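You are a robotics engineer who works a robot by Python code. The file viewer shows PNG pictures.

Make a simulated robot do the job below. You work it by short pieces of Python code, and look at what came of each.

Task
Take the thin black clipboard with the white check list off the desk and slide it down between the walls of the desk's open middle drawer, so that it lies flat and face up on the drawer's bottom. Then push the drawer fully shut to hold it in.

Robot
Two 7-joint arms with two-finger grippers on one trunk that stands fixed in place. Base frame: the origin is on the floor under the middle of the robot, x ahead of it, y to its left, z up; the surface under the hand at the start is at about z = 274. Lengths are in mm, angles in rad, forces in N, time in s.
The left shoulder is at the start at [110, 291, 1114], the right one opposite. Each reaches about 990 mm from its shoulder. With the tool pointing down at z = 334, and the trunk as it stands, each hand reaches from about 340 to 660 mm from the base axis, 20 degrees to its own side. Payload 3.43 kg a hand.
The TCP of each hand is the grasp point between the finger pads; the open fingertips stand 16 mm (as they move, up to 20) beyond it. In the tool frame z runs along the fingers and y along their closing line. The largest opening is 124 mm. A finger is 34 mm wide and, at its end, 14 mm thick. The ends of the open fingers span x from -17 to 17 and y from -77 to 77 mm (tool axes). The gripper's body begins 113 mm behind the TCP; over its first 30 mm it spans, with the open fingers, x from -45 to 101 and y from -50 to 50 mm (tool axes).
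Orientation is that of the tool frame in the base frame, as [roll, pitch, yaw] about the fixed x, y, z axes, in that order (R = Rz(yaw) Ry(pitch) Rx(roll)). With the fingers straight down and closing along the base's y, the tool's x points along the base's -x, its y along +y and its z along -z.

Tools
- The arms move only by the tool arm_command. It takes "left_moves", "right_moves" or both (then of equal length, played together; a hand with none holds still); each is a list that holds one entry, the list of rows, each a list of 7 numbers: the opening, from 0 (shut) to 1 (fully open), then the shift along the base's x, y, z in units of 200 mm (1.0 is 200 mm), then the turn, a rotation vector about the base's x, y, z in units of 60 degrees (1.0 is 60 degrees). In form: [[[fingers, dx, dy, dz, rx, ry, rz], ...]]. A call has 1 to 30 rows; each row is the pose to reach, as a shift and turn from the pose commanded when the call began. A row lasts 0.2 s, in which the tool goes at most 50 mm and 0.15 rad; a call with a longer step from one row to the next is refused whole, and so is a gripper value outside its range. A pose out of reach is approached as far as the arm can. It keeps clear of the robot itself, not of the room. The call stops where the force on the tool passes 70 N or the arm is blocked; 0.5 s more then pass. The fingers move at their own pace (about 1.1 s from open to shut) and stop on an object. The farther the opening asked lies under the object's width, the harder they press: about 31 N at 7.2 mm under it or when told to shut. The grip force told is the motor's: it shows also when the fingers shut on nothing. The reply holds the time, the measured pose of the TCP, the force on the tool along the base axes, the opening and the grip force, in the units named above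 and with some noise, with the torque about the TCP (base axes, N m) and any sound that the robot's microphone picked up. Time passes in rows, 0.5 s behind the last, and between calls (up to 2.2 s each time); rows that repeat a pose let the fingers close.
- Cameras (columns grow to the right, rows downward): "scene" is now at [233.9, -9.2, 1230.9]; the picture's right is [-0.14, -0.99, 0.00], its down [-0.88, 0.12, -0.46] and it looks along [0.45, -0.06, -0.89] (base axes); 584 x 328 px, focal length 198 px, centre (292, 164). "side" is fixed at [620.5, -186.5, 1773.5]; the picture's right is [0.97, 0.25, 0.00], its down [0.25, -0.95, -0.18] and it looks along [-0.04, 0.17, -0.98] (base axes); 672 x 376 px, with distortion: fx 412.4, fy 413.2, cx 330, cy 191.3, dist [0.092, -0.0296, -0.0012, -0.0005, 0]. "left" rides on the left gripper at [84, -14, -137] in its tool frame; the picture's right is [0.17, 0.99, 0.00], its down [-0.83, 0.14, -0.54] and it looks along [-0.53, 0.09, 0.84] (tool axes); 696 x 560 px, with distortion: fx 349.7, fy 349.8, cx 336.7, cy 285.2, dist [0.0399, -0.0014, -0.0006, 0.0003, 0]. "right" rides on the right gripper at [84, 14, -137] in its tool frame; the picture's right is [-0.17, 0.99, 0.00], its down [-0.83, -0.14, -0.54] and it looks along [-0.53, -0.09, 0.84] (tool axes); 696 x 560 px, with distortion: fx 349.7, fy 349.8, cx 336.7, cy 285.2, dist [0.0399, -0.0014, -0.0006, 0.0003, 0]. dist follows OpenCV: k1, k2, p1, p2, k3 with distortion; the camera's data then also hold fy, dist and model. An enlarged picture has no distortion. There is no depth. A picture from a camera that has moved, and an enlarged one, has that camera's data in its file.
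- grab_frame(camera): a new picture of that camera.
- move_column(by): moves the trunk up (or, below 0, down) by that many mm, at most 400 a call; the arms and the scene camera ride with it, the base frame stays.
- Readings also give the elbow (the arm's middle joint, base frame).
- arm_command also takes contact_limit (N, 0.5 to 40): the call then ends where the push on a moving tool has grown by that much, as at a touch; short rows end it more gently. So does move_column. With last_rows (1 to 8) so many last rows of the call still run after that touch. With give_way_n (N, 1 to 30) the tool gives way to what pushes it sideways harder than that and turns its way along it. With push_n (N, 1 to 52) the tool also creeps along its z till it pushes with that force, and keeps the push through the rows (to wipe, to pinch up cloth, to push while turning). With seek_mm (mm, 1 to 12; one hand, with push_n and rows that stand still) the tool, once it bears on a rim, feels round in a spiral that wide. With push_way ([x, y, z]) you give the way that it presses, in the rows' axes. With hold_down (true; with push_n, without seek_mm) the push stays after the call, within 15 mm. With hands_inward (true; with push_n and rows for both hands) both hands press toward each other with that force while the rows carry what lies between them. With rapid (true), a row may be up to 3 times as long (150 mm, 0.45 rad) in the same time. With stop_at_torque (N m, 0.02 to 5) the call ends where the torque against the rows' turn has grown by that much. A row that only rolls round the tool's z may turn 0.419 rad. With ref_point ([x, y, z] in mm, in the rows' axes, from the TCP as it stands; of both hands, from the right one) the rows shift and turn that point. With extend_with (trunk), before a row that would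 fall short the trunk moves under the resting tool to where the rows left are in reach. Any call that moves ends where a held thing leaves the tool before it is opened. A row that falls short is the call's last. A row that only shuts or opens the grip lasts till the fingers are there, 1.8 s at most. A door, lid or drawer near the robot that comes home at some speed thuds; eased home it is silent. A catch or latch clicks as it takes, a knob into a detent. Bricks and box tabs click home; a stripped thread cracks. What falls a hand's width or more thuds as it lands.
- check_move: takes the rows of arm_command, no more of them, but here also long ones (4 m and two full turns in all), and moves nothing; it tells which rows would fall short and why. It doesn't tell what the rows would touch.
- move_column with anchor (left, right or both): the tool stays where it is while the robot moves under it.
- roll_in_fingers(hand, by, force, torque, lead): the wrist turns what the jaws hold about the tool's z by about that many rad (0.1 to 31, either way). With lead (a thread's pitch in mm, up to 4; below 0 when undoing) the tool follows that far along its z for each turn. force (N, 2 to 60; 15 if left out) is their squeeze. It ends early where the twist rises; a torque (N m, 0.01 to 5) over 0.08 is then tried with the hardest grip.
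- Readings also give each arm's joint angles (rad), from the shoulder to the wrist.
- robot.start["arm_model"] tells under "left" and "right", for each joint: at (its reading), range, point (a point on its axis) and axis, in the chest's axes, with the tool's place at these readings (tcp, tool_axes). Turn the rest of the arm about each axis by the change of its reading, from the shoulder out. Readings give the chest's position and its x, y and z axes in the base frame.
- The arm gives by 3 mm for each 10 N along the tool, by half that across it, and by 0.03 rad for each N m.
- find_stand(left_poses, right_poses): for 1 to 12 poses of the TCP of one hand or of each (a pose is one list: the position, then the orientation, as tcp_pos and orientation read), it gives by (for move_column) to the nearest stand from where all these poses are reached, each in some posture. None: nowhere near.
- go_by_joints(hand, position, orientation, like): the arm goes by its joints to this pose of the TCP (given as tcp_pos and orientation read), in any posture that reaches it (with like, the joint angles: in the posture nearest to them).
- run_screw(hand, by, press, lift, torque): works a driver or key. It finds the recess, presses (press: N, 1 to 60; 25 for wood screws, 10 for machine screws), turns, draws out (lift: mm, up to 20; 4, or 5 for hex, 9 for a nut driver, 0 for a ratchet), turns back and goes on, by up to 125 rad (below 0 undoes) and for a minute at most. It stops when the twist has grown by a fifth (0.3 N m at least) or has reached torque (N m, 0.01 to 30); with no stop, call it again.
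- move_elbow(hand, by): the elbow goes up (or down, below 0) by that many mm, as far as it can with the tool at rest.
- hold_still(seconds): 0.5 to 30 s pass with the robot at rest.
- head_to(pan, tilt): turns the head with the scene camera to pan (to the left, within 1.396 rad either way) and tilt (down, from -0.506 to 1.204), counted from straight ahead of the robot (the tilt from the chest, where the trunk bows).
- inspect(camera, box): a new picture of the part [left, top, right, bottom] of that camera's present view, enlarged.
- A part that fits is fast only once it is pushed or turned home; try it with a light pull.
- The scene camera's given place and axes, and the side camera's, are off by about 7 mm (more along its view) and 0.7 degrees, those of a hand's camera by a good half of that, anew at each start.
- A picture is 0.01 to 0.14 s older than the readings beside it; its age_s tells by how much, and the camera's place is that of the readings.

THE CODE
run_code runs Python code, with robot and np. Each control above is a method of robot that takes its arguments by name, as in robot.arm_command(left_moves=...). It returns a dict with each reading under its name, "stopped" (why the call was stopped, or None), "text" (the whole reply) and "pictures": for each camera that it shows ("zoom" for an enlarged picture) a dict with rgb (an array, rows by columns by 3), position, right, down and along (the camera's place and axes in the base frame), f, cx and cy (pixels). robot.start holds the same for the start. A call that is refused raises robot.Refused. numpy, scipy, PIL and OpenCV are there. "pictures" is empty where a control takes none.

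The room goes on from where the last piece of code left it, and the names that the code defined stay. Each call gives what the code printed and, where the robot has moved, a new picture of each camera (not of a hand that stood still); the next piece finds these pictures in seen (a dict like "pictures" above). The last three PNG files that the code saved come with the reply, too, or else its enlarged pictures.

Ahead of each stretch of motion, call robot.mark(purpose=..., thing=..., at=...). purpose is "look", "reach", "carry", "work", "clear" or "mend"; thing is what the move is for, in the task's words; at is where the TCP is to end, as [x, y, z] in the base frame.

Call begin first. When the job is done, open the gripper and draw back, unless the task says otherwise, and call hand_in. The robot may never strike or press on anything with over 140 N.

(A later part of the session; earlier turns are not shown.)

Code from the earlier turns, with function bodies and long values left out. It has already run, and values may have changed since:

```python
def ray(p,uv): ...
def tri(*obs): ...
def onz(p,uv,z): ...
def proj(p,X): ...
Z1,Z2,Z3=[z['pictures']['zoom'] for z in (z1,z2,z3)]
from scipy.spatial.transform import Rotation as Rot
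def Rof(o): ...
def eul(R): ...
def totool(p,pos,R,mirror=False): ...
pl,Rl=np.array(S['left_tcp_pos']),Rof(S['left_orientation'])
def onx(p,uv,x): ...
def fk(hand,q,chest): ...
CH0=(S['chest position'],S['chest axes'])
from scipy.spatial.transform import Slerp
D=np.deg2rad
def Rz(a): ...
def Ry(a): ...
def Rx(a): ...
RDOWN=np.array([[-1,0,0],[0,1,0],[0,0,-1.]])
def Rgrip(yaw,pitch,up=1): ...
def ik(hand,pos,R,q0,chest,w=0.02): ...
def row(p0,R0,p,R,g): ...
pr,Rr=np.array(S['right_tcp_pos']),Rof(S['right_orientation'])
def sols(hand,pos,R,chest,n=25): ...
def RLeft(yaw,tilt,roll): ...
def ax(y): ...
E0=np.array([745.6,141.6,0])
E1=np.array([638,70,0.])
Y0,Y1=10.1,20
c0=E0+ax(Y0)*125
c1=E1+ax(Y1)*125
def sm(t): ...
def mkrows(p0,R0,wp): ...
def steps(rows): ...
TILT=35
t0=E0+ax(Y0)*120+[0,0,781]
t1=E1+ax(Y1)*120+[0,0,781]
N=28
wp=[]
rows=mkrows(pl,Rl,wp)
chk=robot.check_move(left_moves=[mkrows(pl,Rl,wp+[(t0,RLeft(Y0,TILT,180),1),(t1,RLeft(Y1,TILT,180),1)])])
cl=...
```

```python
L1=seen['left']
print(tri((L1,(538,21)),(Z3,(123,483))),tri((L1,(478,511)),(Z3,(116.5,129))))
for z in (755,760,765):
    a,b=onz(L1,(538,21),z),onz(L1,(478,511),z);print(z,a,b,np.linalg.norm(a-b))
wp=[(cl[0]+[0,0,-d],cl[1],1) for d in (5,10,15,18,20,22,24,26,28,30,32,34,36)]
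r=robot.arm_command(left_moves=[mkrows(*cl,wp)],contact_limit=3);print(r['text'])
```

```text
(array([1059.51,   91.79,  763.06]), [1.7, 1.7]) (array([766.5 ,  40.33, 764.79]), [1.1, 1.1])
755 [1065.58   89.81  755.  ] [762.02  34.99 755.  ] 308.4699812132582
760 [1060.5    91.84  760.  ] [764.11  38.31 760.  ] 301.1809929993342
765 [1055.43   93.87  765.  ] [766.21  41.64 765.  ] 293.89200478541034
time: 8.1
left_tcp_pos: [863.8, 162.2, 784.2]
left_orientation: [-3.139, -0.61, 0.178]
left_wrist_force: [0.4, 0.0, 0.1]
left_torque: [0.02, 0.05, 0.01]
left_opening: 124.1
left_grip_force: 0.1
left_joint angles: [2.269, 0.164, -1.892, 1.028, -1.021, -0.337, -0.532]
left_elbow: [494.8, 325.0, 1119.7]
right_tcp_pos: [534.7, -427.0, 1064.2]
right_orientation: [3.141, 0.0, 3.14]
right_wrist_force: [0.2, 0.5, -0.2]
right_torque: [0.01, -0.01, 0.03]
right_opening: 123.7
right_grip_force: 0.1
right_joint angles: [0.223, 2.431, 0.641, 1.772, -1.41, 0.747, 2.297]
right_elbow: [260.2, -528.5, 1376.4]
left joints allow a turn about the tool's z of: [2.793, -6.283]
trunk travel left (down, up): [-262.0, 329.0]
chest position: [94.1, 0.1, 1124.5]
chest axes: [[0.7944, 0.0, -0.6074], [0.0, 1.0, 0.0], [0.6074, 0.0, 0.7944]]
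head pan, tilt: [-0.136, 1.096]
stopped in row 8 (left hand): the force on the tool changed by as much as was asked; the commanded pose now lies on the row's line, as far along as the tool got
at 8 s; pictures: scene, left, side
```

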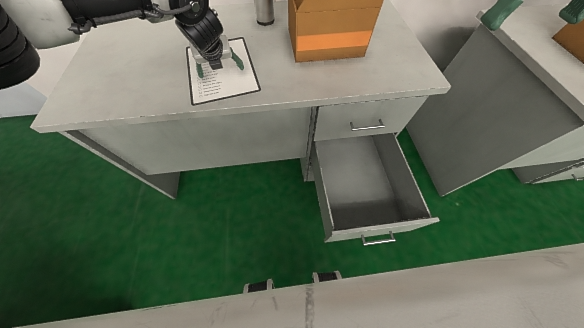

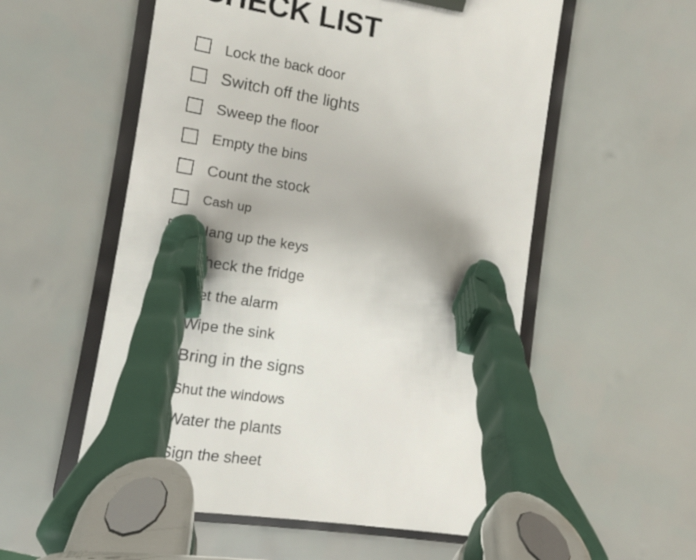

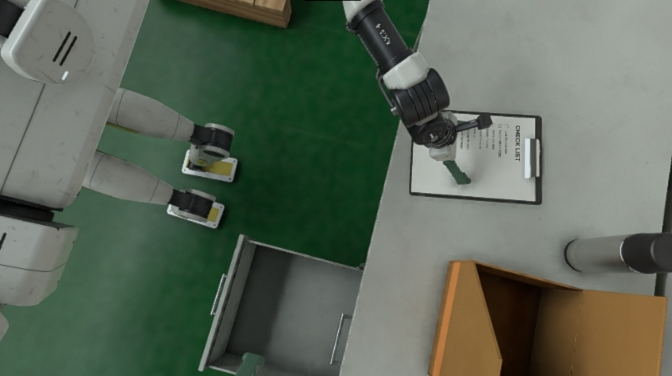

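```python
cl=(np.array([t0[0],t0[1],784.2]),RLeft(Y0,TILT,180))
N=16;wp=[(cl[0]+[0,0,-2],cl[1],1)]
for i in range(1,N+1):
    s=sm(i/N)
    wp.append((cl[0]+(t1-t0)*s+[0,0,-2.5],RLeft(Y0+(Y1-Y0)*s,TILT,180),1))
robot.mark(purpose='work',thing='clipboard',at=[float(v) for v in t1])
r=robot.arm_command(left_moves=[mkrows(*cl,wp)],push_n=9,push_way=[0,0,-1]);print(r['text'])
```

```text
time: 11.8
left_tcp_pos: [753.8, 113.1, 783.8]
left_orientation: [-3.14, -0.621, 0.347]
left_wrist_force: [4.1, 1.4, 9.5]
left_torque: [-0.08, -0.08, 0.0]
left_opening: 124.1
left_grip_force: 0.0
left_joint angles: [2.257, 0.113, -1.799, 1.363, -1.379, -0.541, 0.035]
left_elbow: [497.4, 303.8, 1118.3]
right_tcp_pos: [534.3, -427.0, 1064.5]
right_orientation: [3.141, 0.0, 3.138]
right_wrist_force: [-0.5, -1.2, 0.1]
right_torque: [0.01, -0.01, -0.02]
right_opening: 123.7
right_grip_force: 0.0
right_joint angles: [0.223, 2.431, 0.641, 1.772, -1.41, 0.747, 2.297]
right_elbow: [260.2, -528.5, 1376.4]
left joints allow a turn about the tool's z of: [2.618, -2.967]
trunk travel left (down, up): [-262.0, 329.0]
chest position: [95.0, 0.2, 1123.1]
chest axes: [[0.7947, 0.0, -0.607], [0.0, 1.0, 0.0], [0.607, 0.0, 0.7947]]
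head pan, tilt: [-0.136, 1.096]
at 12 s; pictures: scene, left, side
```

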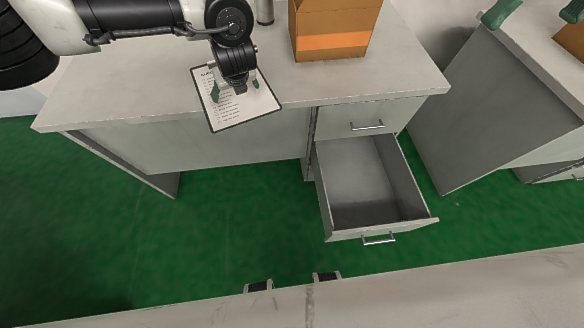

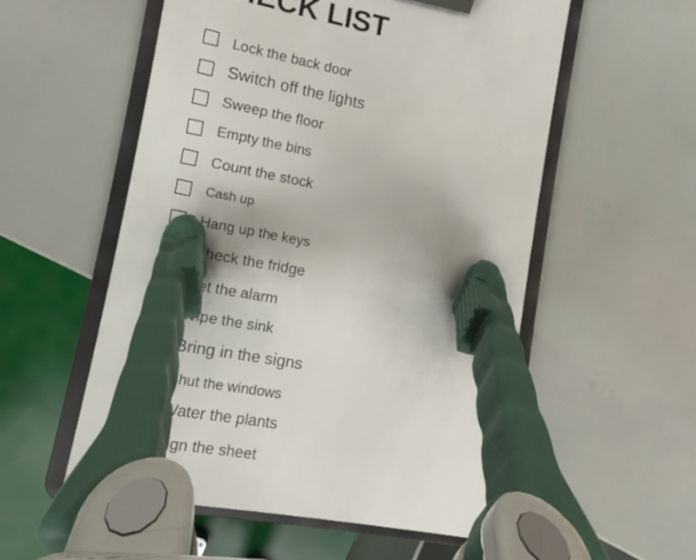

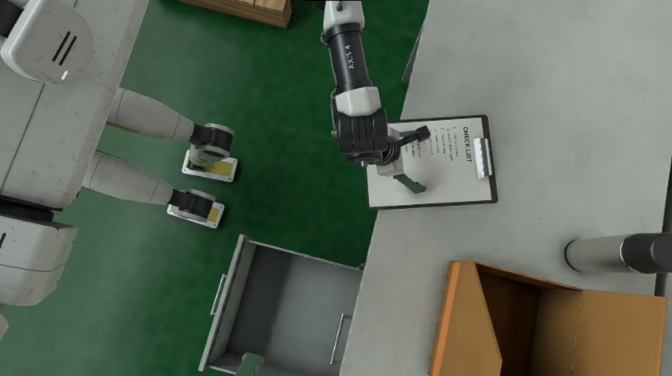

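```python
L2=seen['left']
for q in [(43,503),(200,515),(460,545),(0,236),(90,279)]: print(q,onz(L2,q,763))
print(onz(seen['side'],(369,210),762),onz(seen['side'],(498,203),762),onz(seen['side'],(488,114),762))
cl=(np.array([751.5,111.5,782.]),RLeft(Y1,TILT,180))
def bez(P,t):
    P=[np.array(p,float) for p in P]
    while len(P)>1: P=[a*(1-t)+b*t for a,b in zip(P[:-1],P[1:])]
    return P[0]
N=15;wp=[]
park=np.array([660,430,980.])
for i in range(1,N+1):
    t=i/N;s=0.15*t+0.85*sm(t)
    u=sm(np.clip((s-0.15)/0.85,0,1))
    wp.append((bez([cl[0],cl[0]+[0,0,110],[720,230,970],park],s),RLeft(Y1*(1-u),TILT+20*u,180),1))
rowsL=mkrows(*cl,wp);print(steps(rowsL))
print(robot.check_move(left_moves=[rowsL])['text'])
```

```text
(43, 503) [602.84 181.41 763.  ]
(200, 515) [624.89 116.15 763.  ]
(460, 545) [665.26  -7.6  763.  ]
(0, 236) [699.61 258.23 763.  ]
(90, 279) [699.94 215.25 763.  ]
[679.79 -31.83 762.  ] [979.84  64.52 762.  ] [912.84 282.6  762.  ]
(np.float64(42.29636541120326), np.float64(0.08083726419050197))
every row is in reach
at 12 s; pictures: scene, side
```

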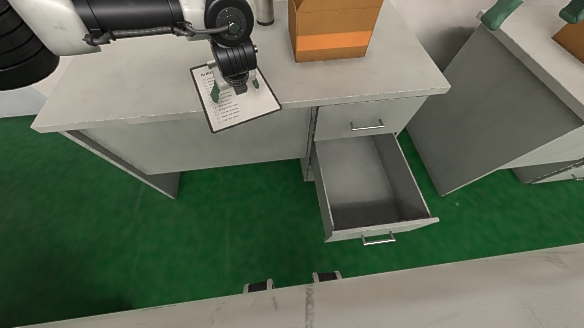

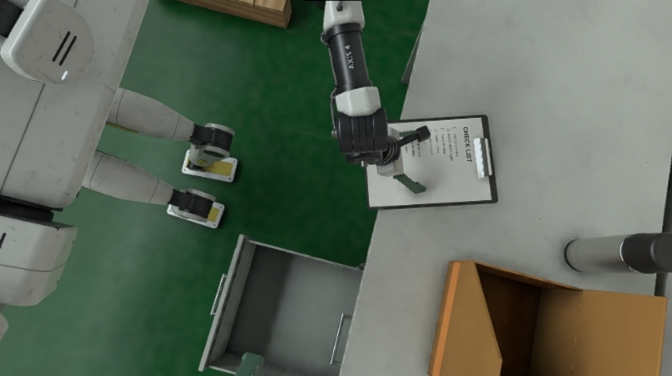

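```python
CH=(r['chest position'],r['chest axes'])
E1=np.array([639,73,0.]);Y1=18.3
pre=E1-ax(Y1)*55+[0,0,761.5]
qr=np.array(r['right_joint angles'])
qg,e=ik('right',pre,Rgrip(Y1,0,1),np.array([0.65,0.08,-1.0,1.82,0.65,-0.17,1.5]),CH);print(qg,e)
for t in np.linspace(0,1,11):
    p,R,pts,_=fk('right',qr+(qg-qr)*t,CH);print(round(t,1),p,R[:,2],R[:,0],pts[3])
print()
# follow a Cartesian path, posture drawn towards the joint-linear one
def Rpath(t,ts=None):
    return Rz(D(Y1*t))@Ry(D(-90*t))@Rz(D(90*t))@RDOWN
print(Rpath(1),Rgrip(Y1,0,1))
q=qr.copy()
for t in np.linspace(0,1,11):
    p=bez([pr,[560,-420,900],pre-ax(Y1)*70+[0,-60,0],pre],t)
    q,e=ik('right',p,Rpath(t),q+(qg-q)*(0.1/(1.1-t)),CH);print(round(t,1),p,q,round(e,2),fk('right',q,CH)[2][3])
```

```text
[ 0.65  0.03 -1.    1.8   0.69 -0.17  1.46] 1.8856589473927426e-06
0.0 [ 535.66 -427.6  1062.55] [ 0.  0. -1.] [-1. -0. -0.] [ 260.96 -527.2  1376.8 ]
0.1 [ 554.09 -480.82 1004.4 ] [ 0.12  0.19 -0.97] [-0.99  0.   -0.12] [ 226.16 -595.26 1318.55]
0.2 [ 566.12 -511.05  934.13] [ 0.26  0.36 -0.89] [-0.96  0.06 -0.26] [ 190.91 -644.33 1243.97]
0.3 [ 575.09 -513.87  858.7 ] [ 0.4   0.49 -0.77] [-0.91  0.15 -0.38] [ 158.68 -671.07 1157.73]
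0.4 [ 583.4  -487.85  786.19] [ 0.54  0.58 -0.61] [-0.84  0.28 -0.47] [ 132.29 -673.64 1065.63]
0.5 [ 592.09 -434.5   724.64] [ 0.66  0.6  -0.44] [-0.74  0.44 -0.51] [ 113.67 -651.82  974.09]
0.6 [ 600.67 -357.73  681.09] [ 0.77  0.58 -0.28] [-0.63  0.6  -0.5 ] [ 103.64 -607.09  889.63]
0.7 [ 607.38 -263.25  660.87] [ 0.84  0.51 -0.15] [-0.53  0.74 -0.43] [ 101.91 -542.45  818.27]
0.8 [ 609.48 -157.89  667.25] [ 0.9   0.44 -0.06] [-0.43  0.85 -0.31] [ 107.15 -462.22  765.01]
0.9 [603.71 -49.07 701.21] [ 0.93  0.36 -0.01] [-0.36  0.92 -0.16] [ 117.19 -371.68  733.47]
1.0 [586.78  55.73 761.5 ] [ 0.95  0.31 -0.  ] [-0.31  0.95  0.  ] [ 129.32 -276.65  725.55]

[[ 0.31 -0.    0.95]
 [-0.95  0.    0.31]
 [-0.   -1.   -0.  ]] [[-0.31  0.    0.95]
 [ 0.95  0.    0.31]
 [ 0.    1.    0.  ]]
0.0 [ 534.8 -427.  1064.2] [ 0.26  2.47  0.57  1.78 -1.34  0.78  2.32] 0.0 [ 254.35 -517.65 1388.52]
0.1 [ 540.58 -414.   1015.82] [ 0.31  2.37  0.52  2.01 -1.12  0.55  2.36] 0.0 [ 234.26 -548.11 1371.05]
0.2 [ 543.5  -381.98  969.67] [ 0.26  2.3   0.55  2.22 -1.    0.26  2.36] 0.0 [ 237.64 -567.44 1348.62]
0.3 [ 544.58 -335.14  926.4 ] [ 0.08  2.26  0.69  2.39 -0.98 -0.08  2.35] 0.0 [ 273.09 -574.44 1316.67]
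0.4 [ 544.84 -277.66  886.72] [-0.    2.53  0.54  2.51 -0.71 -0.48  2.37] 0.0 [ 331.17 -497.77 1351.21]
0.5 [ 545.32 -213.75  851.27] [-0.52  2.57  1.03  2.51 -1.22 -0.82  2.5 ] 1.2 [ 429.05 -477.27 1225.33]
0.6 [ 547.03 -147.59  820.76] [-1.14  2.45  1.04  2.49  0.71 -1.55  0.21] 0.0 [ 412.72 -515.8  1025.2 ]
0.7 [551.01 -83.37 795.85] [-1.15  2.57  1.2   2.38 -0.3  -1.54  0.98] 1.91 [ 438.07 -475.18 1021.31]
0.8 [558.27 -25.28 777.22] [-1.15  2.57  1.23  2.33 -0.12 -1.4   0.6 ] 8.41 [ 438.43 -474.91 1022.09]
0.9 [569.86  22.48 765.54] [ 0.57  0.03 -0.94  1.98  0.71 -0.39 -1.67] 0.0 [  98.72 -276.56  725.31]
1.0 [586.78  55.73 761.5 ] [ 0.68 -0.4  -0.76  2.38  1.47 -1.14  3.  ] 20.47 [ 143.39 -119.92  766.25]
at 12 s; pictures: none, as the robot has not moved
```

```python
robot.mark(purpose='clear',thing='clipboard',at=[float(v) for v in park])
r=robot.arm_command(left_moves=[rowsL]);print(r['left_tcp_pos'],r['stopped'])
pre=E1-ax(Y1)*80+[0,0,762]
qg,e=ik('right',pre,Rgrip(Y1,0,1),np.array([0.62,0.2,-1.05,1.9,0.7,-0.17,1.55]),CH);print(qg,e)
if r['stopped'] is None:
    robot.mark(purpose='reach',thing='clipboard',at=[float(v) for v in E1+ax(Y1)*20+[0,0,762]])
    r=robot.go_by_joints(hand='right',position=[float(v) for v in pre],orientation=eul(Rgrip(Y1,0,1)),like=[float(v) for v in qg]);print(r['text'])
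```

```text
[658.4, 430.5, 976.8] None
[ 0.64  0.08 -1.06  1.85  0.76 -0.17  1.45] 4.166660047642925e-06
Traceback (most recent call last):
  File "code15", line 8, in <module>
    r=robot.go_by_joints(hand='right',position=[float(v) for v in pre],orientation=eul(Rgrip(Y1,0,1)),like=[float(v) for v in qg]);print(r['text'])
Refused: it found no way there; nothing moved
at 15 s; pictures: scene, left, side
```

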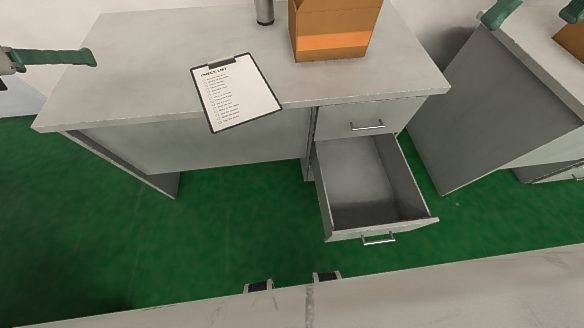

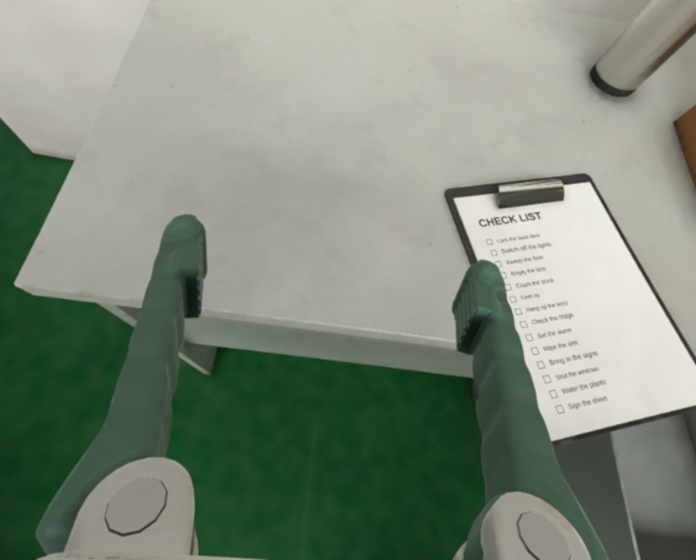

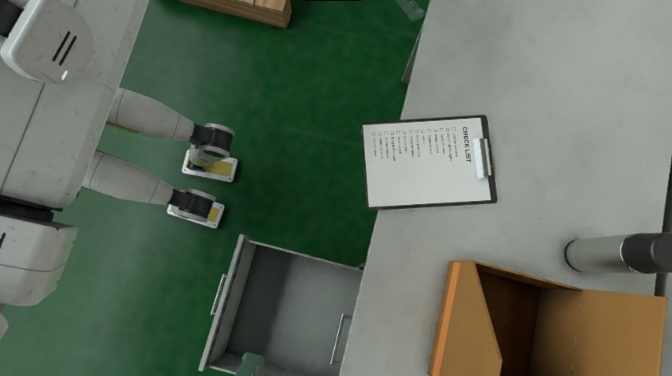

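```python
pre=E1-ax(Y1)*55+[0,0,762]
Rg=Rgrip(Y1,0,1)
sl=Slerp([0,1],Rot.from_matrix([RDOWN,Rg]))
pr=np.array([534.8,-427,1064.2])
def approach(N,ctrl):
    wp=[]
    for i in range(1,N+1):
        t=i/N;s=0.4*t+0.6*sm(t)
        wp.append((bez(ctrl,s),sl(min(1,s*1.1)).as_matrix(),1-0.6*sm(t)))
    return wp
later=[(E1+ax(Y1)*20+[0,0,762],Rg,0),(E1+[0,0,790],Rg,0),(np.array([420,-150,785.]),Rgrip(35,0),0),(np.array([360,-340,740.]),Rgrip(12,5),0),(np.array([380,-370,620.]),Rgrip(0,35),0),(np.array([430,-370,520.]),Rgrip(0,45),0)]
for ctrl in ([pr,[570,-510,850],[540,-330,745],pre-ax(Y1)*50+[0,-50,0],pre],[pr,[580,-450,850],[540,-300,750],pre-ax(Y1)*50+[0,-50,0],pre]):
    wp=approach(24,ctrl)
    print(steps(mkrows(pr,RDOWN,wp)))
    print(robot.check_move(right_moves=[mkrows(pr,RDOWN,wp+later)])['text'])
    q=qr.copy()
    for p,R,g in wp[::2]+later:
        q,e=ik('right',p,R,q,CH);print(p,q,round(e,2),fk('right',q,CH)[2][3])
```

```text
(np.float64(43.193973170726665), np.float64(0.11427074901089632))
right hand would fall short: row 16, 17, 18, 19, 20, 21, 22, 23, 24, 25, 26, 27, 28, 29, 30 (row 16: joint 1, 2 at its end (1 is at the shoulder); short by 14.0 mm and 0.035 rad; another posture of the arm reaches the last pose; with extend_with the robot looks for a place from which the rows are in reach)
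[ 537.43 -432.93 1047.57] [ 0.22  2.38  0.64  1.8  -1.38  0.71  2.34] 0.0 [ 257.08 -543.52 1363.63]
[ 543.39 -443.32 1003.05] [ 0.19  2.23  0.64  1.87 -1.29  0.59  2.43] 0.0 [ 245.98 -583.67 1323.23]
[ 548.38 -443.03  950.12] [ 0.15  2.06  0.63  1.96 -1.17  0.45  2.53] 0.0 [ 228.28 -622.51 1269.91]
[ 551.03 -423.48  896.5 ] [ 0.08  1.88  0.61  2.07 -1.01  0.27  2.63] 0.0 [ 206.53 -651.08 1211.6 ]
[ 551.3  -380.51  848.68] [-0.04  1.77  0.57  2.2  -0.76  0.05  2.72] 0.0 [ 190.55 -664.75 1164.78]
[ 550.33 -315.61  810.96] [-0.3   1.79  0.55  2.31 -0.35 -0.24  2.75] 0.0 [ 208.75 -662.63 1146.25]
[ 549.89 -235.75  785.02] [-0.77  1.98  0.64  2.37  0.26 -0.56  2.58] 0.0 [ 283.05 -636.4  1110.41]
[ 551.66 -151.53  770.02] [-1.15  2.35  0.65  2.32  1.07 -0.76  2.18] 0.0 [ 381.78 -550.53 1020.22]
[556.56 -74.34 763.31] [-1.15  2.57  0.63  2.22  1.25 -0.8   2.26] 4.82 [ 428.78 -484.55 1008.57]
[564.44 -13.21 761.51] [-1.15  2.57  0.75  2.17  1.1  -0.79  2.43] 10.87 [ 430.97 -482.   1010.62]
[574.02  27.73 761.65] [-1.15  2.57  0.83  2.15  1.01 -0.79  2.53] 14.98 [ 432.33 -480.51 1012.13]
[583.15  49.97 761.96] [-1.15  2.57  0.89  2.13  0.9  -0.8   2.6 ] 15.94 [ 433.38 -479.41 1013.45]
[657.99  79.28 762.  ] [-1.15  2.57  1.03  2.01  0.66 -0.78  2.77] 16.66 [ 435.63 -477.21 1016.76]
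[639.  73. 790.] [-1.15  2.57  1.04  2.07  0.71 -0.82  2.71] 15.39 [ 435.77 -477.09 1016.99]
[ 420. -150.  785.] [-1.15  2.32  0.19  2.42  1.47 -0.09  2.14] 7.75 [ 363.96 -567.29 1018.29]
[ 360. -340.  740.] [-1.15  1.69  0.    2.42  1.37  0.14  2.22] 9.26 [ 148.88 -672.72 1068.83]
[ 380. -370.  620.] [-1.15  2.18 -0.01  2.32  1.46 -0.69  2.62] 7.16 [ 317.29 -606.6  1028.78]
[ 430. -370.  520.] [-1.15  2.4   0.07  2.13  1.16 -0.96  3.  ] 6.29 [ 380.84 -549.17 1013.74]
(np.float64(39.56400887078639), np.float64(0.11427074901089632))
right hand would fall short: row 16, 17, 18, 19, 20, 21, 22, 23, 24, 25, 26, 27, 28, 29, 30 (row 16: joint 1, 2 at its end (1 is at the shoulder); short by 18.0 mm and 0.052 rad; another posture of the arm reaches the last pose; with extend_with the robot looks for a place from which the rows are in reach)
[ 538.17 -428.41 1047.58] [ 0.21  2.38  0.65  1.8  -1.37  0.71  2.35] 0.0 [ 258.75 -541.84 1364.33]
[ 545.78 -428.08 1003.2 ] [ 0.17  2.25  0.66  1.89 -1.27  0.59  2.48] 0.0 [ 252.21 -578.38 1326.37]
[ 552.08 -417.93  950.61] [ 0.11  2.09  0.67  1.99 -1.13  0.44  2.61] 0.0 [ 240.21 -614.37 1277.27]
[ 555.25 -392.21  897.5 ] [ 0.02  1.95  0.66  2.11 -0.96  0.24  2.73] 0.0 [ 225.18 -641.53 1224.98]
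[ 555.21 -347.98  850.19] [-0.12  1.85  0.63  2.23 -0.71 -0.01  2.82] 0.0 [ 217.48 -654.95 1182.42]
[ 553.36 -286.42  812.79] [-0.4   1.88  0.62  2.34 -0.32 -0.32  2.82] 0.0 [ 240.48 -651.78 1155.41]
[ 551.86 -212.97  786.85] [-0.83  2.04  0.71  2.38  0.25 -0.63  2.6 ] 0.0 [ 304.06 -625.04 1104.02]
[ 552.69 -136.25  771.53] [-1.15  2.41  0.65  2.32  1.12 -0.8   2.16] 0.0 [ 396.2  -533.28 1016.74]
[556.98 -65.83 764.31] [-1.15  2.57  0.65  2.22  1.21 -0.81  2.27] 5.15 [ 429.26 -483.98 1008.98]
[564.56  -9.57 762.  ] [-1.15  2.57  0.76  2.17  1.08 -0.79  2.44] 11.02 [ 431.15 -481.81 1010.8 ]
[574.03  28.71 761.8 ] [-1.15  2.57  0.83  2.15  1.   -0.79  2.54] 15.03 [ 432.37 -480.47 1012.18]
[583.15  50.04 761.98] [-1.15  2.57  0.89  2.13  0.9  -0.8   2.6 ] 15.95 [ 433.38 -479.4  1013.46]
[657.99  79.28 762.  ] [-1.15  2.57  1.03  2.01  0.66 -0.78  2.77] 16.66 [ 435.63 -477.21 1016.76]
[639.  73. 790.] [-1.15  2.57  1.04  2.07  0.71 -0.82  2.71] 15.39 [ 435.77 -477.09 1016.99]
[ 420. -150.  785.] [-1.15  2.32  0.19  2.42  1.47 -0.09  2.14] 7.75 [ 363.96 -567.29 1018.29]
[ 360. -340.  740.] [-1.15  1.69  0.    2.42  1.37  0.14  2.22] 9.26 [ 148.88 -672.72 1068.83]
[ 380. -370.  620.] [-1.15  2.18 -0.01  2.32  1.46 -0.69  2.62] 7.16 [ 317.29 -606.6  1028.78]
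[ 430. -370.  520.] [-1.15  2.4   0.07  2.13  1.16 -0.96  3.  ] 6.29 [ 380.84 -549.17 1013.74]
at 15 s; pictures: scene, side
```

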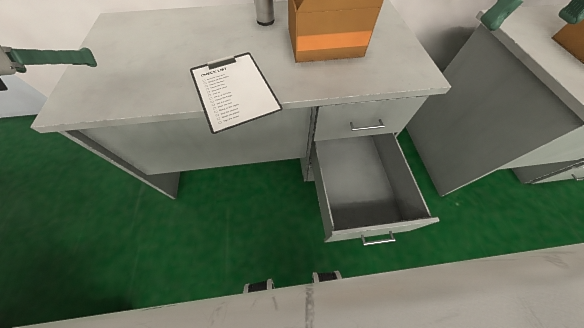

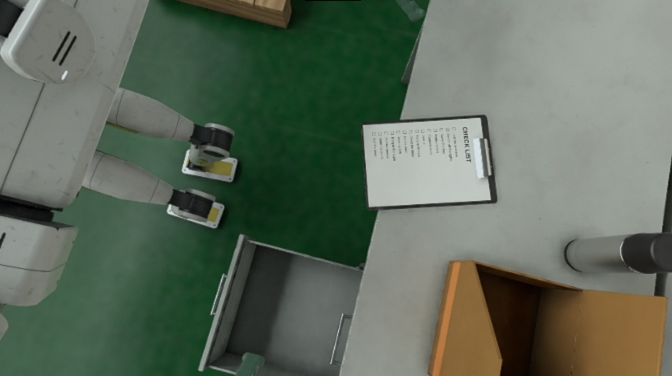

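```python
for P in ([563,48,762],[560,0,800],[550,-50,800],[550,-100,800],[550,-150,810],[550,-50,850],[550,0,850],[540,-200,800]):
    P=np.array(P,float)
    qg,e=ik('right',P,Rg,np.array([0.55,0.4,-1.0,2.0,0.7,-0.17,1.55]),CH)
    ps=np.array([fk('right',qr+(qg-qr)*t,CH)[0] for t in np.linspace(0,1,21)])
    d=(P-ps[0]);d/=np.linalg.norm(d)
    dev=np.linalg.norm((ps-ps[0])-np.outer((ps-ps[0])@d,d),axis=1).max()
    print(P,qg,round(e,2),'dev',round(dev),'sink',round(P[2]-ps[:,2].min()),'xmax',round(ps[:,0].max()),fk('right',qg,CH)[2][3])
```

```text
[563.  48. 762.] [ 0.63  0.08 -1.06  1.85  0.75 -0.16  1.45] 0.0 dev 288 sink 97 xmax 592 [ 119.9  -292.81  724.96]
[560.   0. 800.] [ 0.62  0.18 -1.02  2.05  0.74 -0.27  1.42] 0.0 dev 255 sink 85 xmax 588 [ 116.64 -333.43  727.26]
[550. -50. 800.] [ 0.59  0.32 -0.99  2.14  0.73 -0.28  1.48] 0.0 dev 230 sink 65 xmax 575 [ 104.09 -384.78  736.53]
[ 550. -100.  800.] [ 0.57  0.46 -0.94  2.2   0.7  -0.28  1.59] 0.0 dev 207 sink 46 xmax 571 [ 100.37 -436.68  753.63]
[ 550. -150.  810.] [ 0.55  0.6  -0.89  2.27  0.69 -0.29  1.7 ] 0.0 dev 183 sink 34 xmax 569 [  98.63 -488.44  779.5 ]
[550. -50. 850.] [ 0.61  0.28 -0.98  2.26  0.75 -0.4   1.37] 0.0 dev 227 sink 86 xmax 578 [ 112.17 -371.11  733.3 ]
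[550.   0. 850.] [ 0.64  0.15 -1.05  2.18  0.81 -0.38  1.29] 0.0 dev 249 sink 104 xmax 586 [ 121.94 -321.83  726.26]
[ 540. -200.  800.] [ 0.5   0.76 -0.86  2.27  0.7  -0.22  1.83] 0.0 dev 159 sink 18 xmax 560 [  86.75 -537.71  815.1 ]
at 15 s; pictures: none, as the robot has not moved
```

```python
P=np.array([545,-125,785.])
qg,e=ik('right',P,Rg,np.array([0.55,0.5,-0.9,2.2,0.7,-0.25,1.6]),CH);print(qg,e)
robot.mark(purpose='reach',thing='clipboard',at=[float(v) for v in E1+ax(Y1)*20+[0,0,762]])
r=robot.go_by_joints(hand='right',position=[float(v) for v in P],orientation=eul(Rg),like=[float(v) for v in qg]);print(r['text'])
cr=(P,Rg)
N=9;wp=[]
for i in range(1,N+1):
    t=i/N;s=0.4*t+0.6*sm(t)
    wp.append((bez([P,[530,-30,770],pre-ax(Y1)*50,pre],s),Rg,1-0.65*t))
rows=mkrows(*cr,wp);print(steps(rows))
chk=robot.check_move(right_moves=[mkrows(*cr,wp+later[:2])])['text'];print(chk)
if r['stopped'] is None and 'every row' in chk:
    r=robot.arm_command(right_moves=[rows]);print(r['text']);cr=(pre,Rg)
```

```text
[ 0.53  0.52 -0.91  2.19  0.68 -0.23  1.66] 2.068026223867213e-06
time: 21.7
left_tcp_pos: [658.6, 430.3, 976.8]
left_orientation: [3.14, -0.961, 0.002]
left_wrist_force: [0.5, 0.0, -0.1]
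left_torque: [0.03, 0.04, 0.04]
left_opening: 124.1
left_grip_force: 0.1
left_joint angles: [2.597, 1.332, -1.754, 2.243, -1.014, -0.555, -0.808]
left_elbow: [224.4, 656.5, 1151.8]
right_tcp_pos: [544.5, -125.0, 785.3]
right_orientation: [1.569, -0.006, 1.893]
right_wrist_force: [-0.1, 1.2, -0.6]
right_torque: [0.01, 0.02, 0.02]
right_opening: 123.7
right_grip_force: 0.1
right_joint angles: [0.532, 0.522, -0.908, 2.187, 0.674, -0.225, 1.665]
right_elbow: [87.0, -461.0, 766.7]
trunk travel left (down, up): [-262.0, 329.0]
chest position: [95.5, 0.2, 1122.7]
chest axes: [[0.7942, 0.0, -0.6076], [0.0, 1.0, 0.0], [0.6076, 0.0, 0.7942]]
head pan, tilt: [-0.136, 1.096]
(np.float64(30.957617536643873), np.float64(0.0))
every row is in reach
time: 23.8
left_tcp_pos: [658.8, 430.3, 976.6]
left_orientation: [-3.14, -0.961, 0.002]
left_wrist_force: [-0.8, -0.9, 0.6]
left_torque: [-0.01, 0.01, 0.0]
left_opening: 124.1
left_grip_force: 0.1
left_joint angles: [2.597, 1.332, -1.754, 2.243, -1.012, -0.557, -0.808]
left_elbow: [224.4, 656.5, 1151.8]
right_tcp_pos: [587.4, 56.4, 762.3]
right_orientation: [1.567, 0.0, 1.887]
right_wrist_force: [-0.1, 1.4, 0.6]
right_torque: [0.0, -0.01, -0.01]
right_opening: 44.0
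right_grip_force: 0.0
right_joint angles: [0.668, 0.035, -1.009, 1.785, 0.703, -0.162, 1.471]
right_elbow: [133.3, -276.6, 727.3]
right joints allow a turn about the tool's z of: [1.047, -4.712]
trunk travel left (down, up): [-262.0, 329.0]
chest position: [94.7, -0.3, 1124.7]
chest axes: [[0.7941, 0.0, -0.6077], [0.0, 1.0, 0.0], [0.6077, 0.0, 0.7941]]
head pan, tilt: [-0.136, 1.096]
at 24 s; pictures: scene, right, side
```

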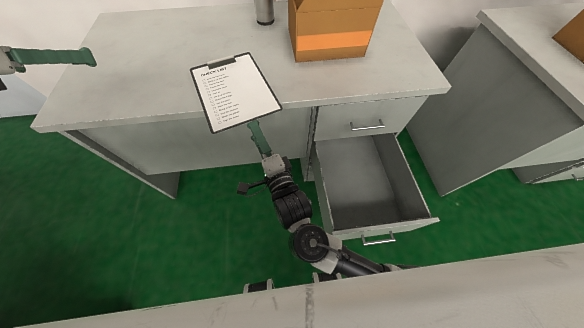

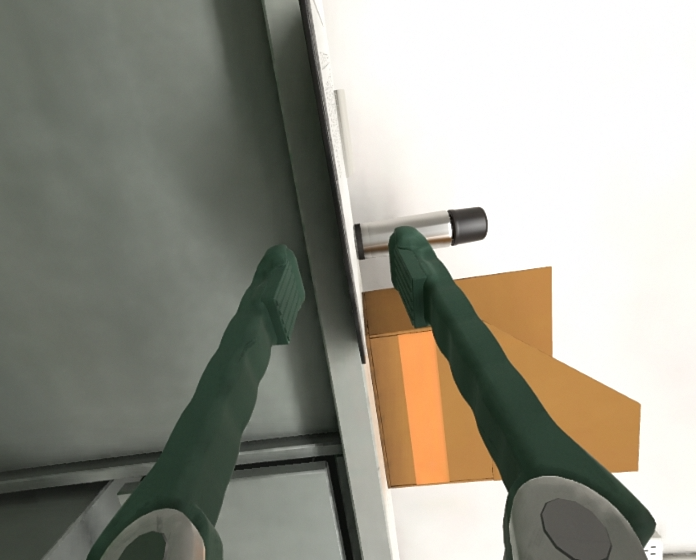

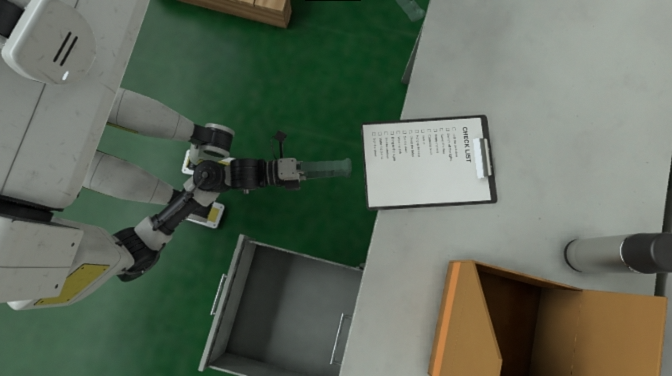

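```python
za=robot.inspect(camera='right',box=[250,210,450,370]);ZA=za['pictures']['zoom']
zb=robot.inspect(camera='side',box=[170,110,410,230]);ZB=zb['pictures']['zoom']
zc=robot.inspect(camera='scene',box=[200,100,360,280]);ZC=zc['pictures']['zoom']
```

```text
at 24 s; pictures: 064_zoom.png, 065_zoom.png, 066_zoom.png
```

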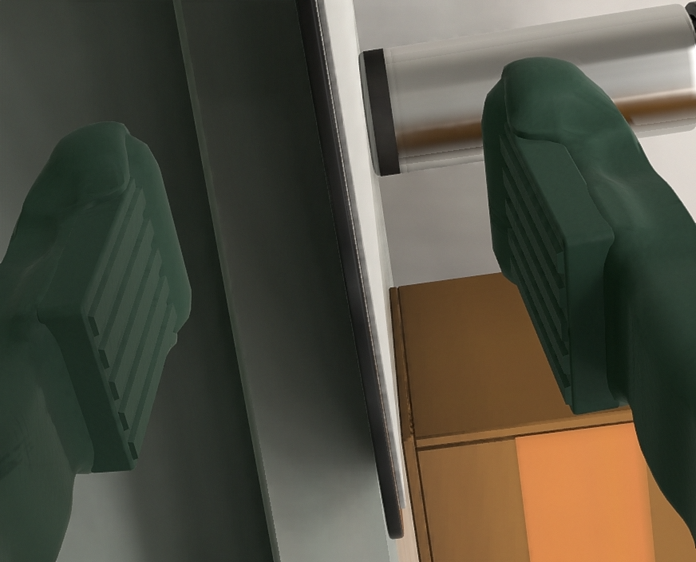

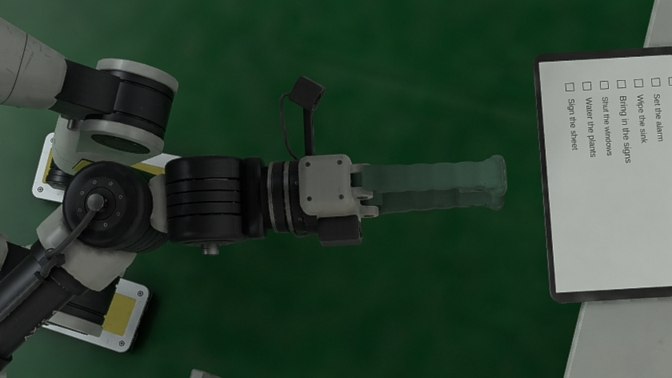

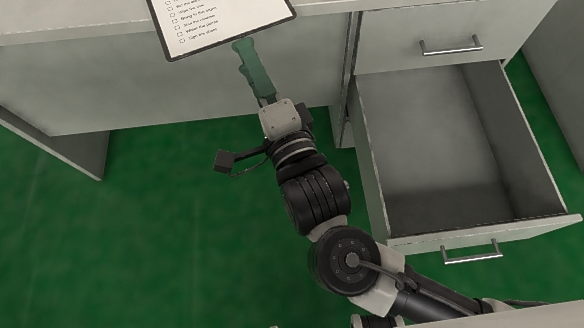

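```python
prn,Rrn=np.array(r['right_tcp_pos']),Rof(r['right_orientation'])
TA=totool(ZA,prn,Rrn);print(TA['position'])
for q in [(81,313),(131,180),(124,124),(567,245),(506,135),(505,68)]: print(q,onx(TA,q,12))
for q in [(133,470),(178,335),(191,305),(574,413),(512,283),(495,258)]: print(q,onx(TA,q,-12))
for q in [(296,0),(314,0),(346,280),(360,280),(381,500),(395,500)]: print('edge',q,onz(TA,q,55))
for q in [(532,54),(552,304),(506,175),(503,190)]: print(q,onz(ZB,q,762), Rrn.T@(onz(ZB,q,762)-prn))
print('upper tip',Rrn.T@(onz(ZB,(506,173),790)-prn),'lower',Rrn.T@(onz(ZB,(503,193),735)-prn))
```

```text
[  83.71   14.31 -135.54]
(81, 313) [ 12.   -22.13 -25.48]
(131, 180) [ 12.   -20.04   4.23]
(124, 124) [ 12.   -23.15  21.76]
(567, 245) [ 12.   30.9 -25.6]
(506, 135) [12.   28.26  1.16]
(505, 68) [12.   30.92 20.81]
(133, 470) [-12.   -22.26 -24.65]
(178, 335) [-12.   -19.01   2.34]
(191, 305) [-12.   -17.7    9.39]
(574, 413) [-12.    30.7  -24.63]
(512, 283) [-12.   27.6   3.7]
(495, 258) [-12.    26.19  10.46]
edge (296, 0) [13.9   1.94 55.  ]
edge (314, 0) [13.41  4.82 55.  ]
edge (346, 280) [-41.42   1.97  55.  ]
edge (360, 280) [-41.85   4.55  55.  ]
edge (381, 500) [-97.73   1.11  55.  ]
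edge (395, 500) [-98.22   4.02  55.  ]
(532, 54) [604.91 182.3  762.  ] [114.21  -0.51  55.79]
(552, 304) [676.56 -35.34 762.  ] [-114.92   -0.51   56.21]
(506, 175) [609.52  66.84 762.  ] [ 3.04 -0.39 24.27]
(503, 190) [610.28  52.88 762.  ] [-10.46  -0.38  20.64]
upper tip [-1.94 27.61 22.61] lower [ -7.1  -27.38  22.07]
at 24 s; pictures: none, as the robot has not moved
```

```python
G=pre+ax(Y1)*78;G[2]=761.3
wp=[]
for i,g in zip(range(1,7),(0.33,0.31,0.29,0.26,0.22,0.16)):
    wp.append((pre+(G-pre)*sm(i/6),Rg,g))
wp+=[(G,Rg,0.08),(G,Rg,0)]
robot.mark(purpose='reach',thing='clipboard',at=[float(v) for v in G])
r=robot.arm_command(right_moves=[mkrows(*cr,wp)]);cr=(G,Rg)
def rep(r):
    print('\n'.join(l for l in r['text'].split('\n') if not l.startswith('left') and not l.startswith('head')))
rep(r)
za=robot.inspect(camera='right',box=[250,210,450,370]);ZA=za['pictures']['zoom']
```

```text
time: 26.1
right_tcp_pos: [661.0, 80.3, 762.5]
right_orientation: [1.57, 0.003, 1.893]
right_wrist_force: [1.5, 0.3, 0.6]
right_mean force: [0.33, 0.02, -0.02]
right_torque: [0.05, 0.02, -0.03]
right_opening: 4.1
right_grip_force: 28.7
right_joint angles: [0.813, -0.049, -0.941, 1.588, 0.623, -0.18, 1.56]
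right_elbow: [189.7, -248.1, 738.1]
right joints allow a turn about the tool's z of: [0.0, -5.236]
trunk travel left (down, up): [-262.0, 329.0]
chest position: [94.5, -0.3, 1124.8]
chest axes: [[0.7943, 0.0, -0.6076], [0.0, 1.0, 0.0], [0.6076, 0.0, 0.7943]]
at 26 s; pictures: scene, right, side, 068_zoom.png
```

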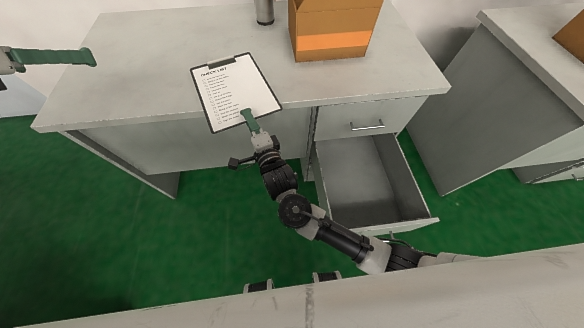

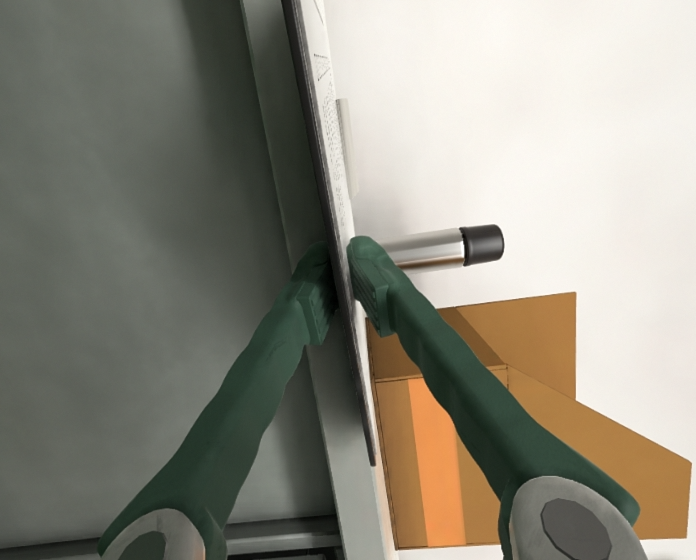

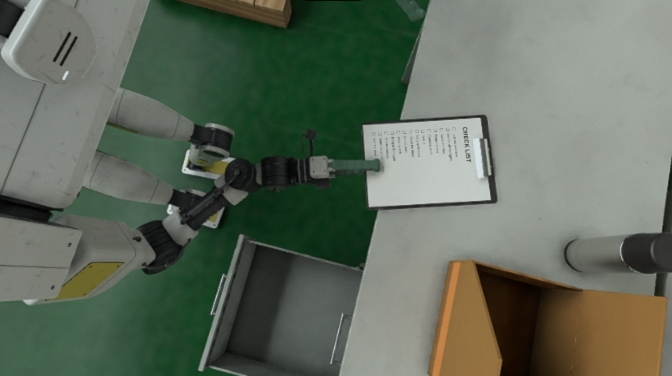

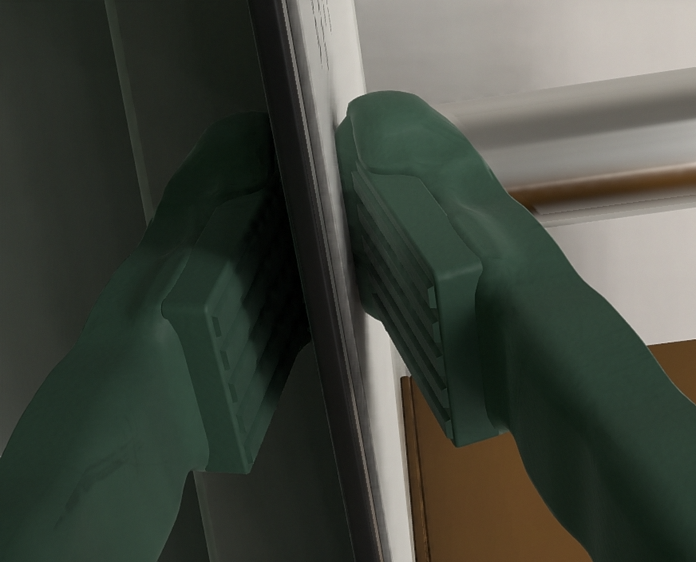

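```python
N=7;wp=[]
P=G+[0,0,42]-ax(Y1)*8
for i in range(1,N+1):
    s=sm(i/N)
    wp.append((G+(P-G)*np.array([s*s,s*s,s]),Rgrip(Y1,-8*s),0))
rows=mkrows(*cr,wp)
chk=robot.check_move(right_moves=[mkrows(*cr,wp+later[2:])])['text'];print(chk)
chk=robot.check_move(right_moves=[rows])['text'];print(chk)
if 'every row' in chk:
    robot.mark(purpose='carry',thing='clipboard',at=[570,-370,425])
    r=robot.arm_command(right_moves=[rows]);cr=wp[-1][:2];rep(r)
    za=robot.inspect(camera='right',box=[250,210,450,370]);ZA=za['pictures']['zoom']
```

```text
every row is in reach
every row is in reach
time: 27.8
right_tcp_pos: [652.8, 77.5, 802.5]
right_orientation: [1.437, 0.0, 1.887]
right_wrist_force: [-0.3, 0.8, -0.6]
right_torque: [-0.1, 0.27, 0.02]
right_opening: 4.3
right_grip_force: 28.4
right_joint angles: [0.817, -0.04, -0.965, 1.621, 0.654, -0.075, 1.555]
right_elbow: [190.6, -251.0, 737.4]
right joints allow a turn about the tool's z of: [0.175, -5.061]
trunk travel left (down, up): [-262.0, 329.0]
chest position: [94.8, 0.4, 1125.3]
chest axes: [[0.7945, 0.0, -0.6073], [0.0, 1.0, -0.0001], [0.6073, 0.0, 0.7945]]
at 28 s; pictures: scene, right, side, 073_zoom.png
```

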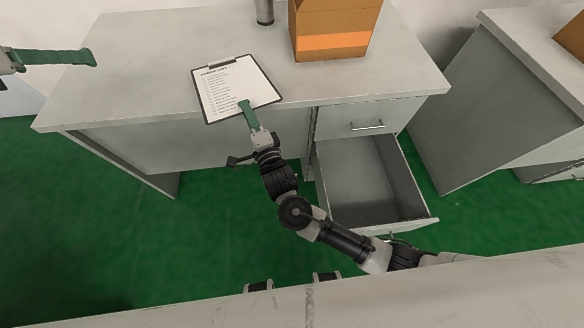

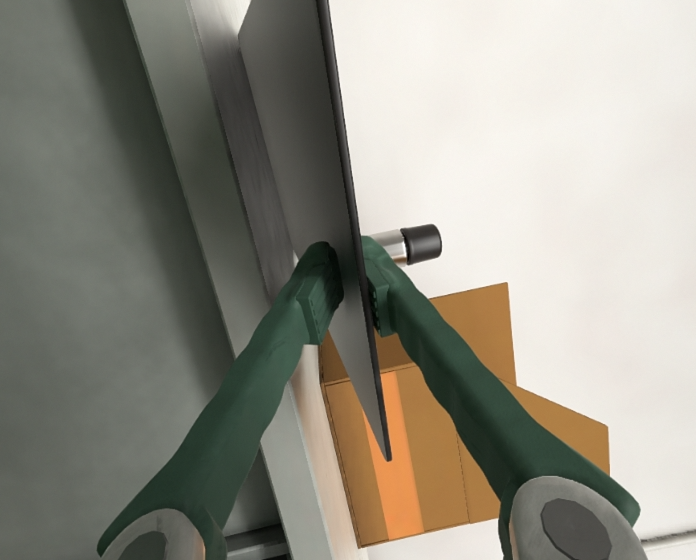

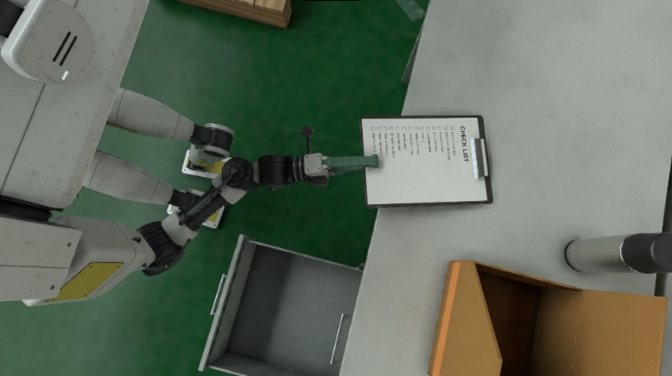

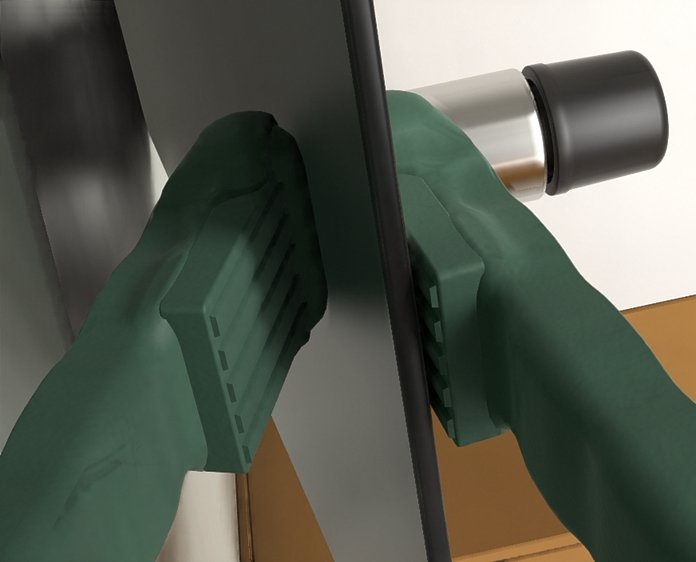

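```python
za=robot.inspect(camera='right',box=[180,0,380,160]);ZA=za['pictures']['zoom']
zb=robot.inspect(camera='side',box=[340,100,520,220]);ZB=zb['pictures']['zoom']
zc=robot.inspect(camera='left',box=[400,140,696,440]);ZC=zc['pictures']['zoom']
```

```text
at 28 s; pictures: 075_zoom.png, 076_zoom.png, 077_zoom.png
```

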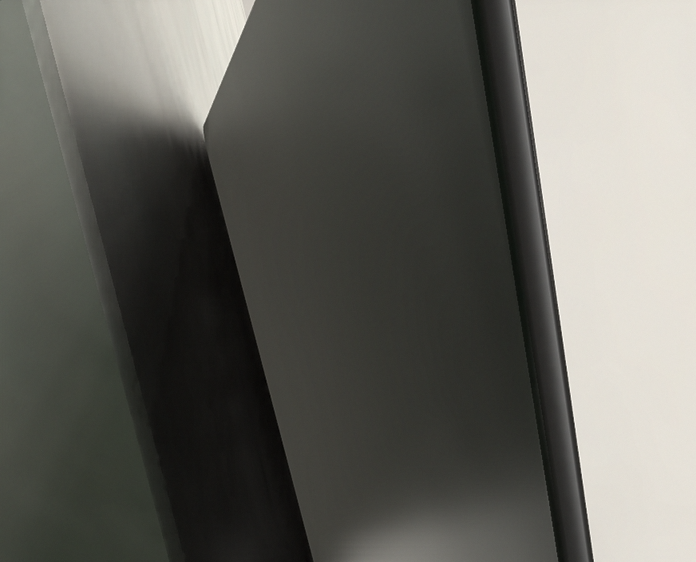

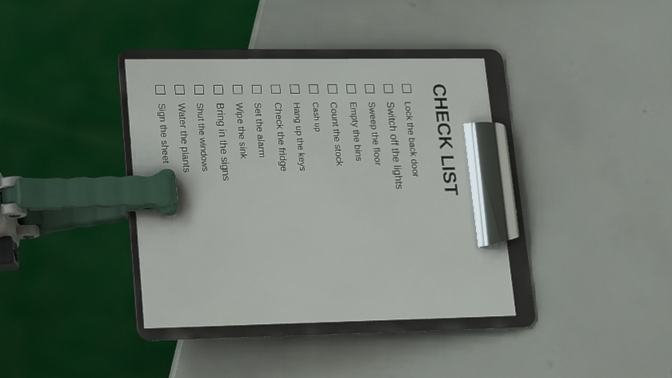

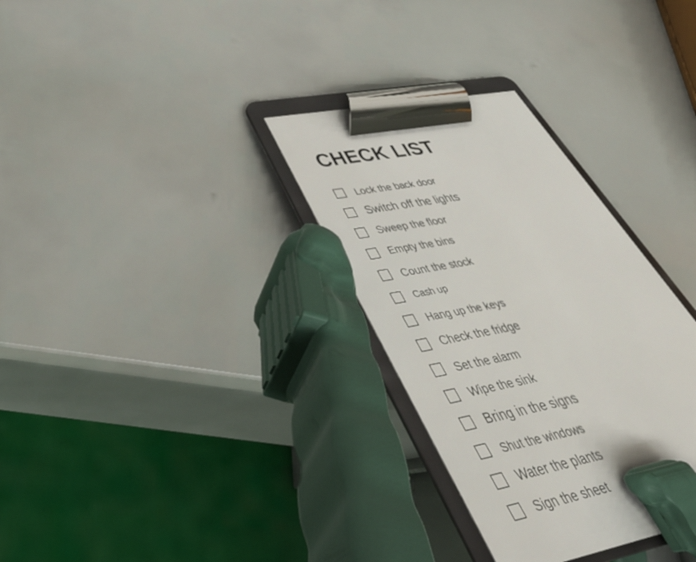

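```python
prn,Rrn=np.array(r['right_tcp_pos']),Rof(r['right_orientation'])
X,e=tri((ZA,(203,128)),(ZB,(501,52)));print(X,e,Rrn.T@(X-prn))
print(tri((ZC,(264,117)),(ZB,(484,59))),tri((ZC,(514,91)),(ZB,(516,316))),tri((ZC,(516,511)),(ZB,(160,90))))
for q in [(235,262),(313,560)]:
    print(onz(totool(ZA,prn,Rrn),q,290))
print(robot.grab_frame(camera='right')['text'])
```

```text
[899.48 278.6  763.52] [4.3, 4.3] [114.42 -78.25 289.13]
(array([886.78, 264.26, 761.43]), [2.3, 2.3]) (array([950.74,  62.47, 761.17]), [3.3, 3.3]) (array([636.67, 158.98, 802.14]), [2.6, 2.6])
[ 85.47 -77.97 290.  ]
[ -2.07 -78.02 290.  ]
taken
at 28 s; pictures: none, as the robot has not moved
```

```python
N=7;wp=[];P0_=cr[0];P=np.array([605,52,815.])
for i in range(1,N+1):
    s=sm(i/N)
    wp.append((P0_+(P-P0_)*np.array([s**1.5,s**1.5,s]),Rgrip(Y1,-8-9*s**0.8),0))
rows=mkrows(*cr,wp)
chk=robot.check_move(right_moves=[rows])['text'];print(chk)
if 'every row' in chk:
    r=robot.arm_command(right_moves=[rows]);cr=wp[-1][:2];rep(r)
    za=robot.inspect(camera='right',box=[180,0,380,160]);ZA=za['pictures']['zoom']
```

```text
every row is in reach
time: 29.4
right_tcp_pos: [603.3, 52.6, 815.1]
right_orientation: [1.278, 0.002, 1.889]
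right_wrist_force: [-0.4, -0.4, -2.2]
right_torque: [-0.13, 0.37, 0.05]
right_opening: 4.8
right_grip_force: 28.5
right_joint angles: [0.74, 0.045, -1.021, 1.689, 0.707, 0.134, 1.562]
right_elbow: [159.5, -282.0, 730.5]
right joints allow a turn about the tool's z of: [1.047, -4.887]
trunk travel left (down, up): [-262.0, 329.0]
chest position: [94.9, 0.4, 1124.9]
chest axes: [[0.7943, 0.0, -0.6076], [0.0, 1.0, -0.0001], [0.6076, 0.0001, 0.7943]]
at 29 s; pictures: scene, right, side, 081_zoom.png
```

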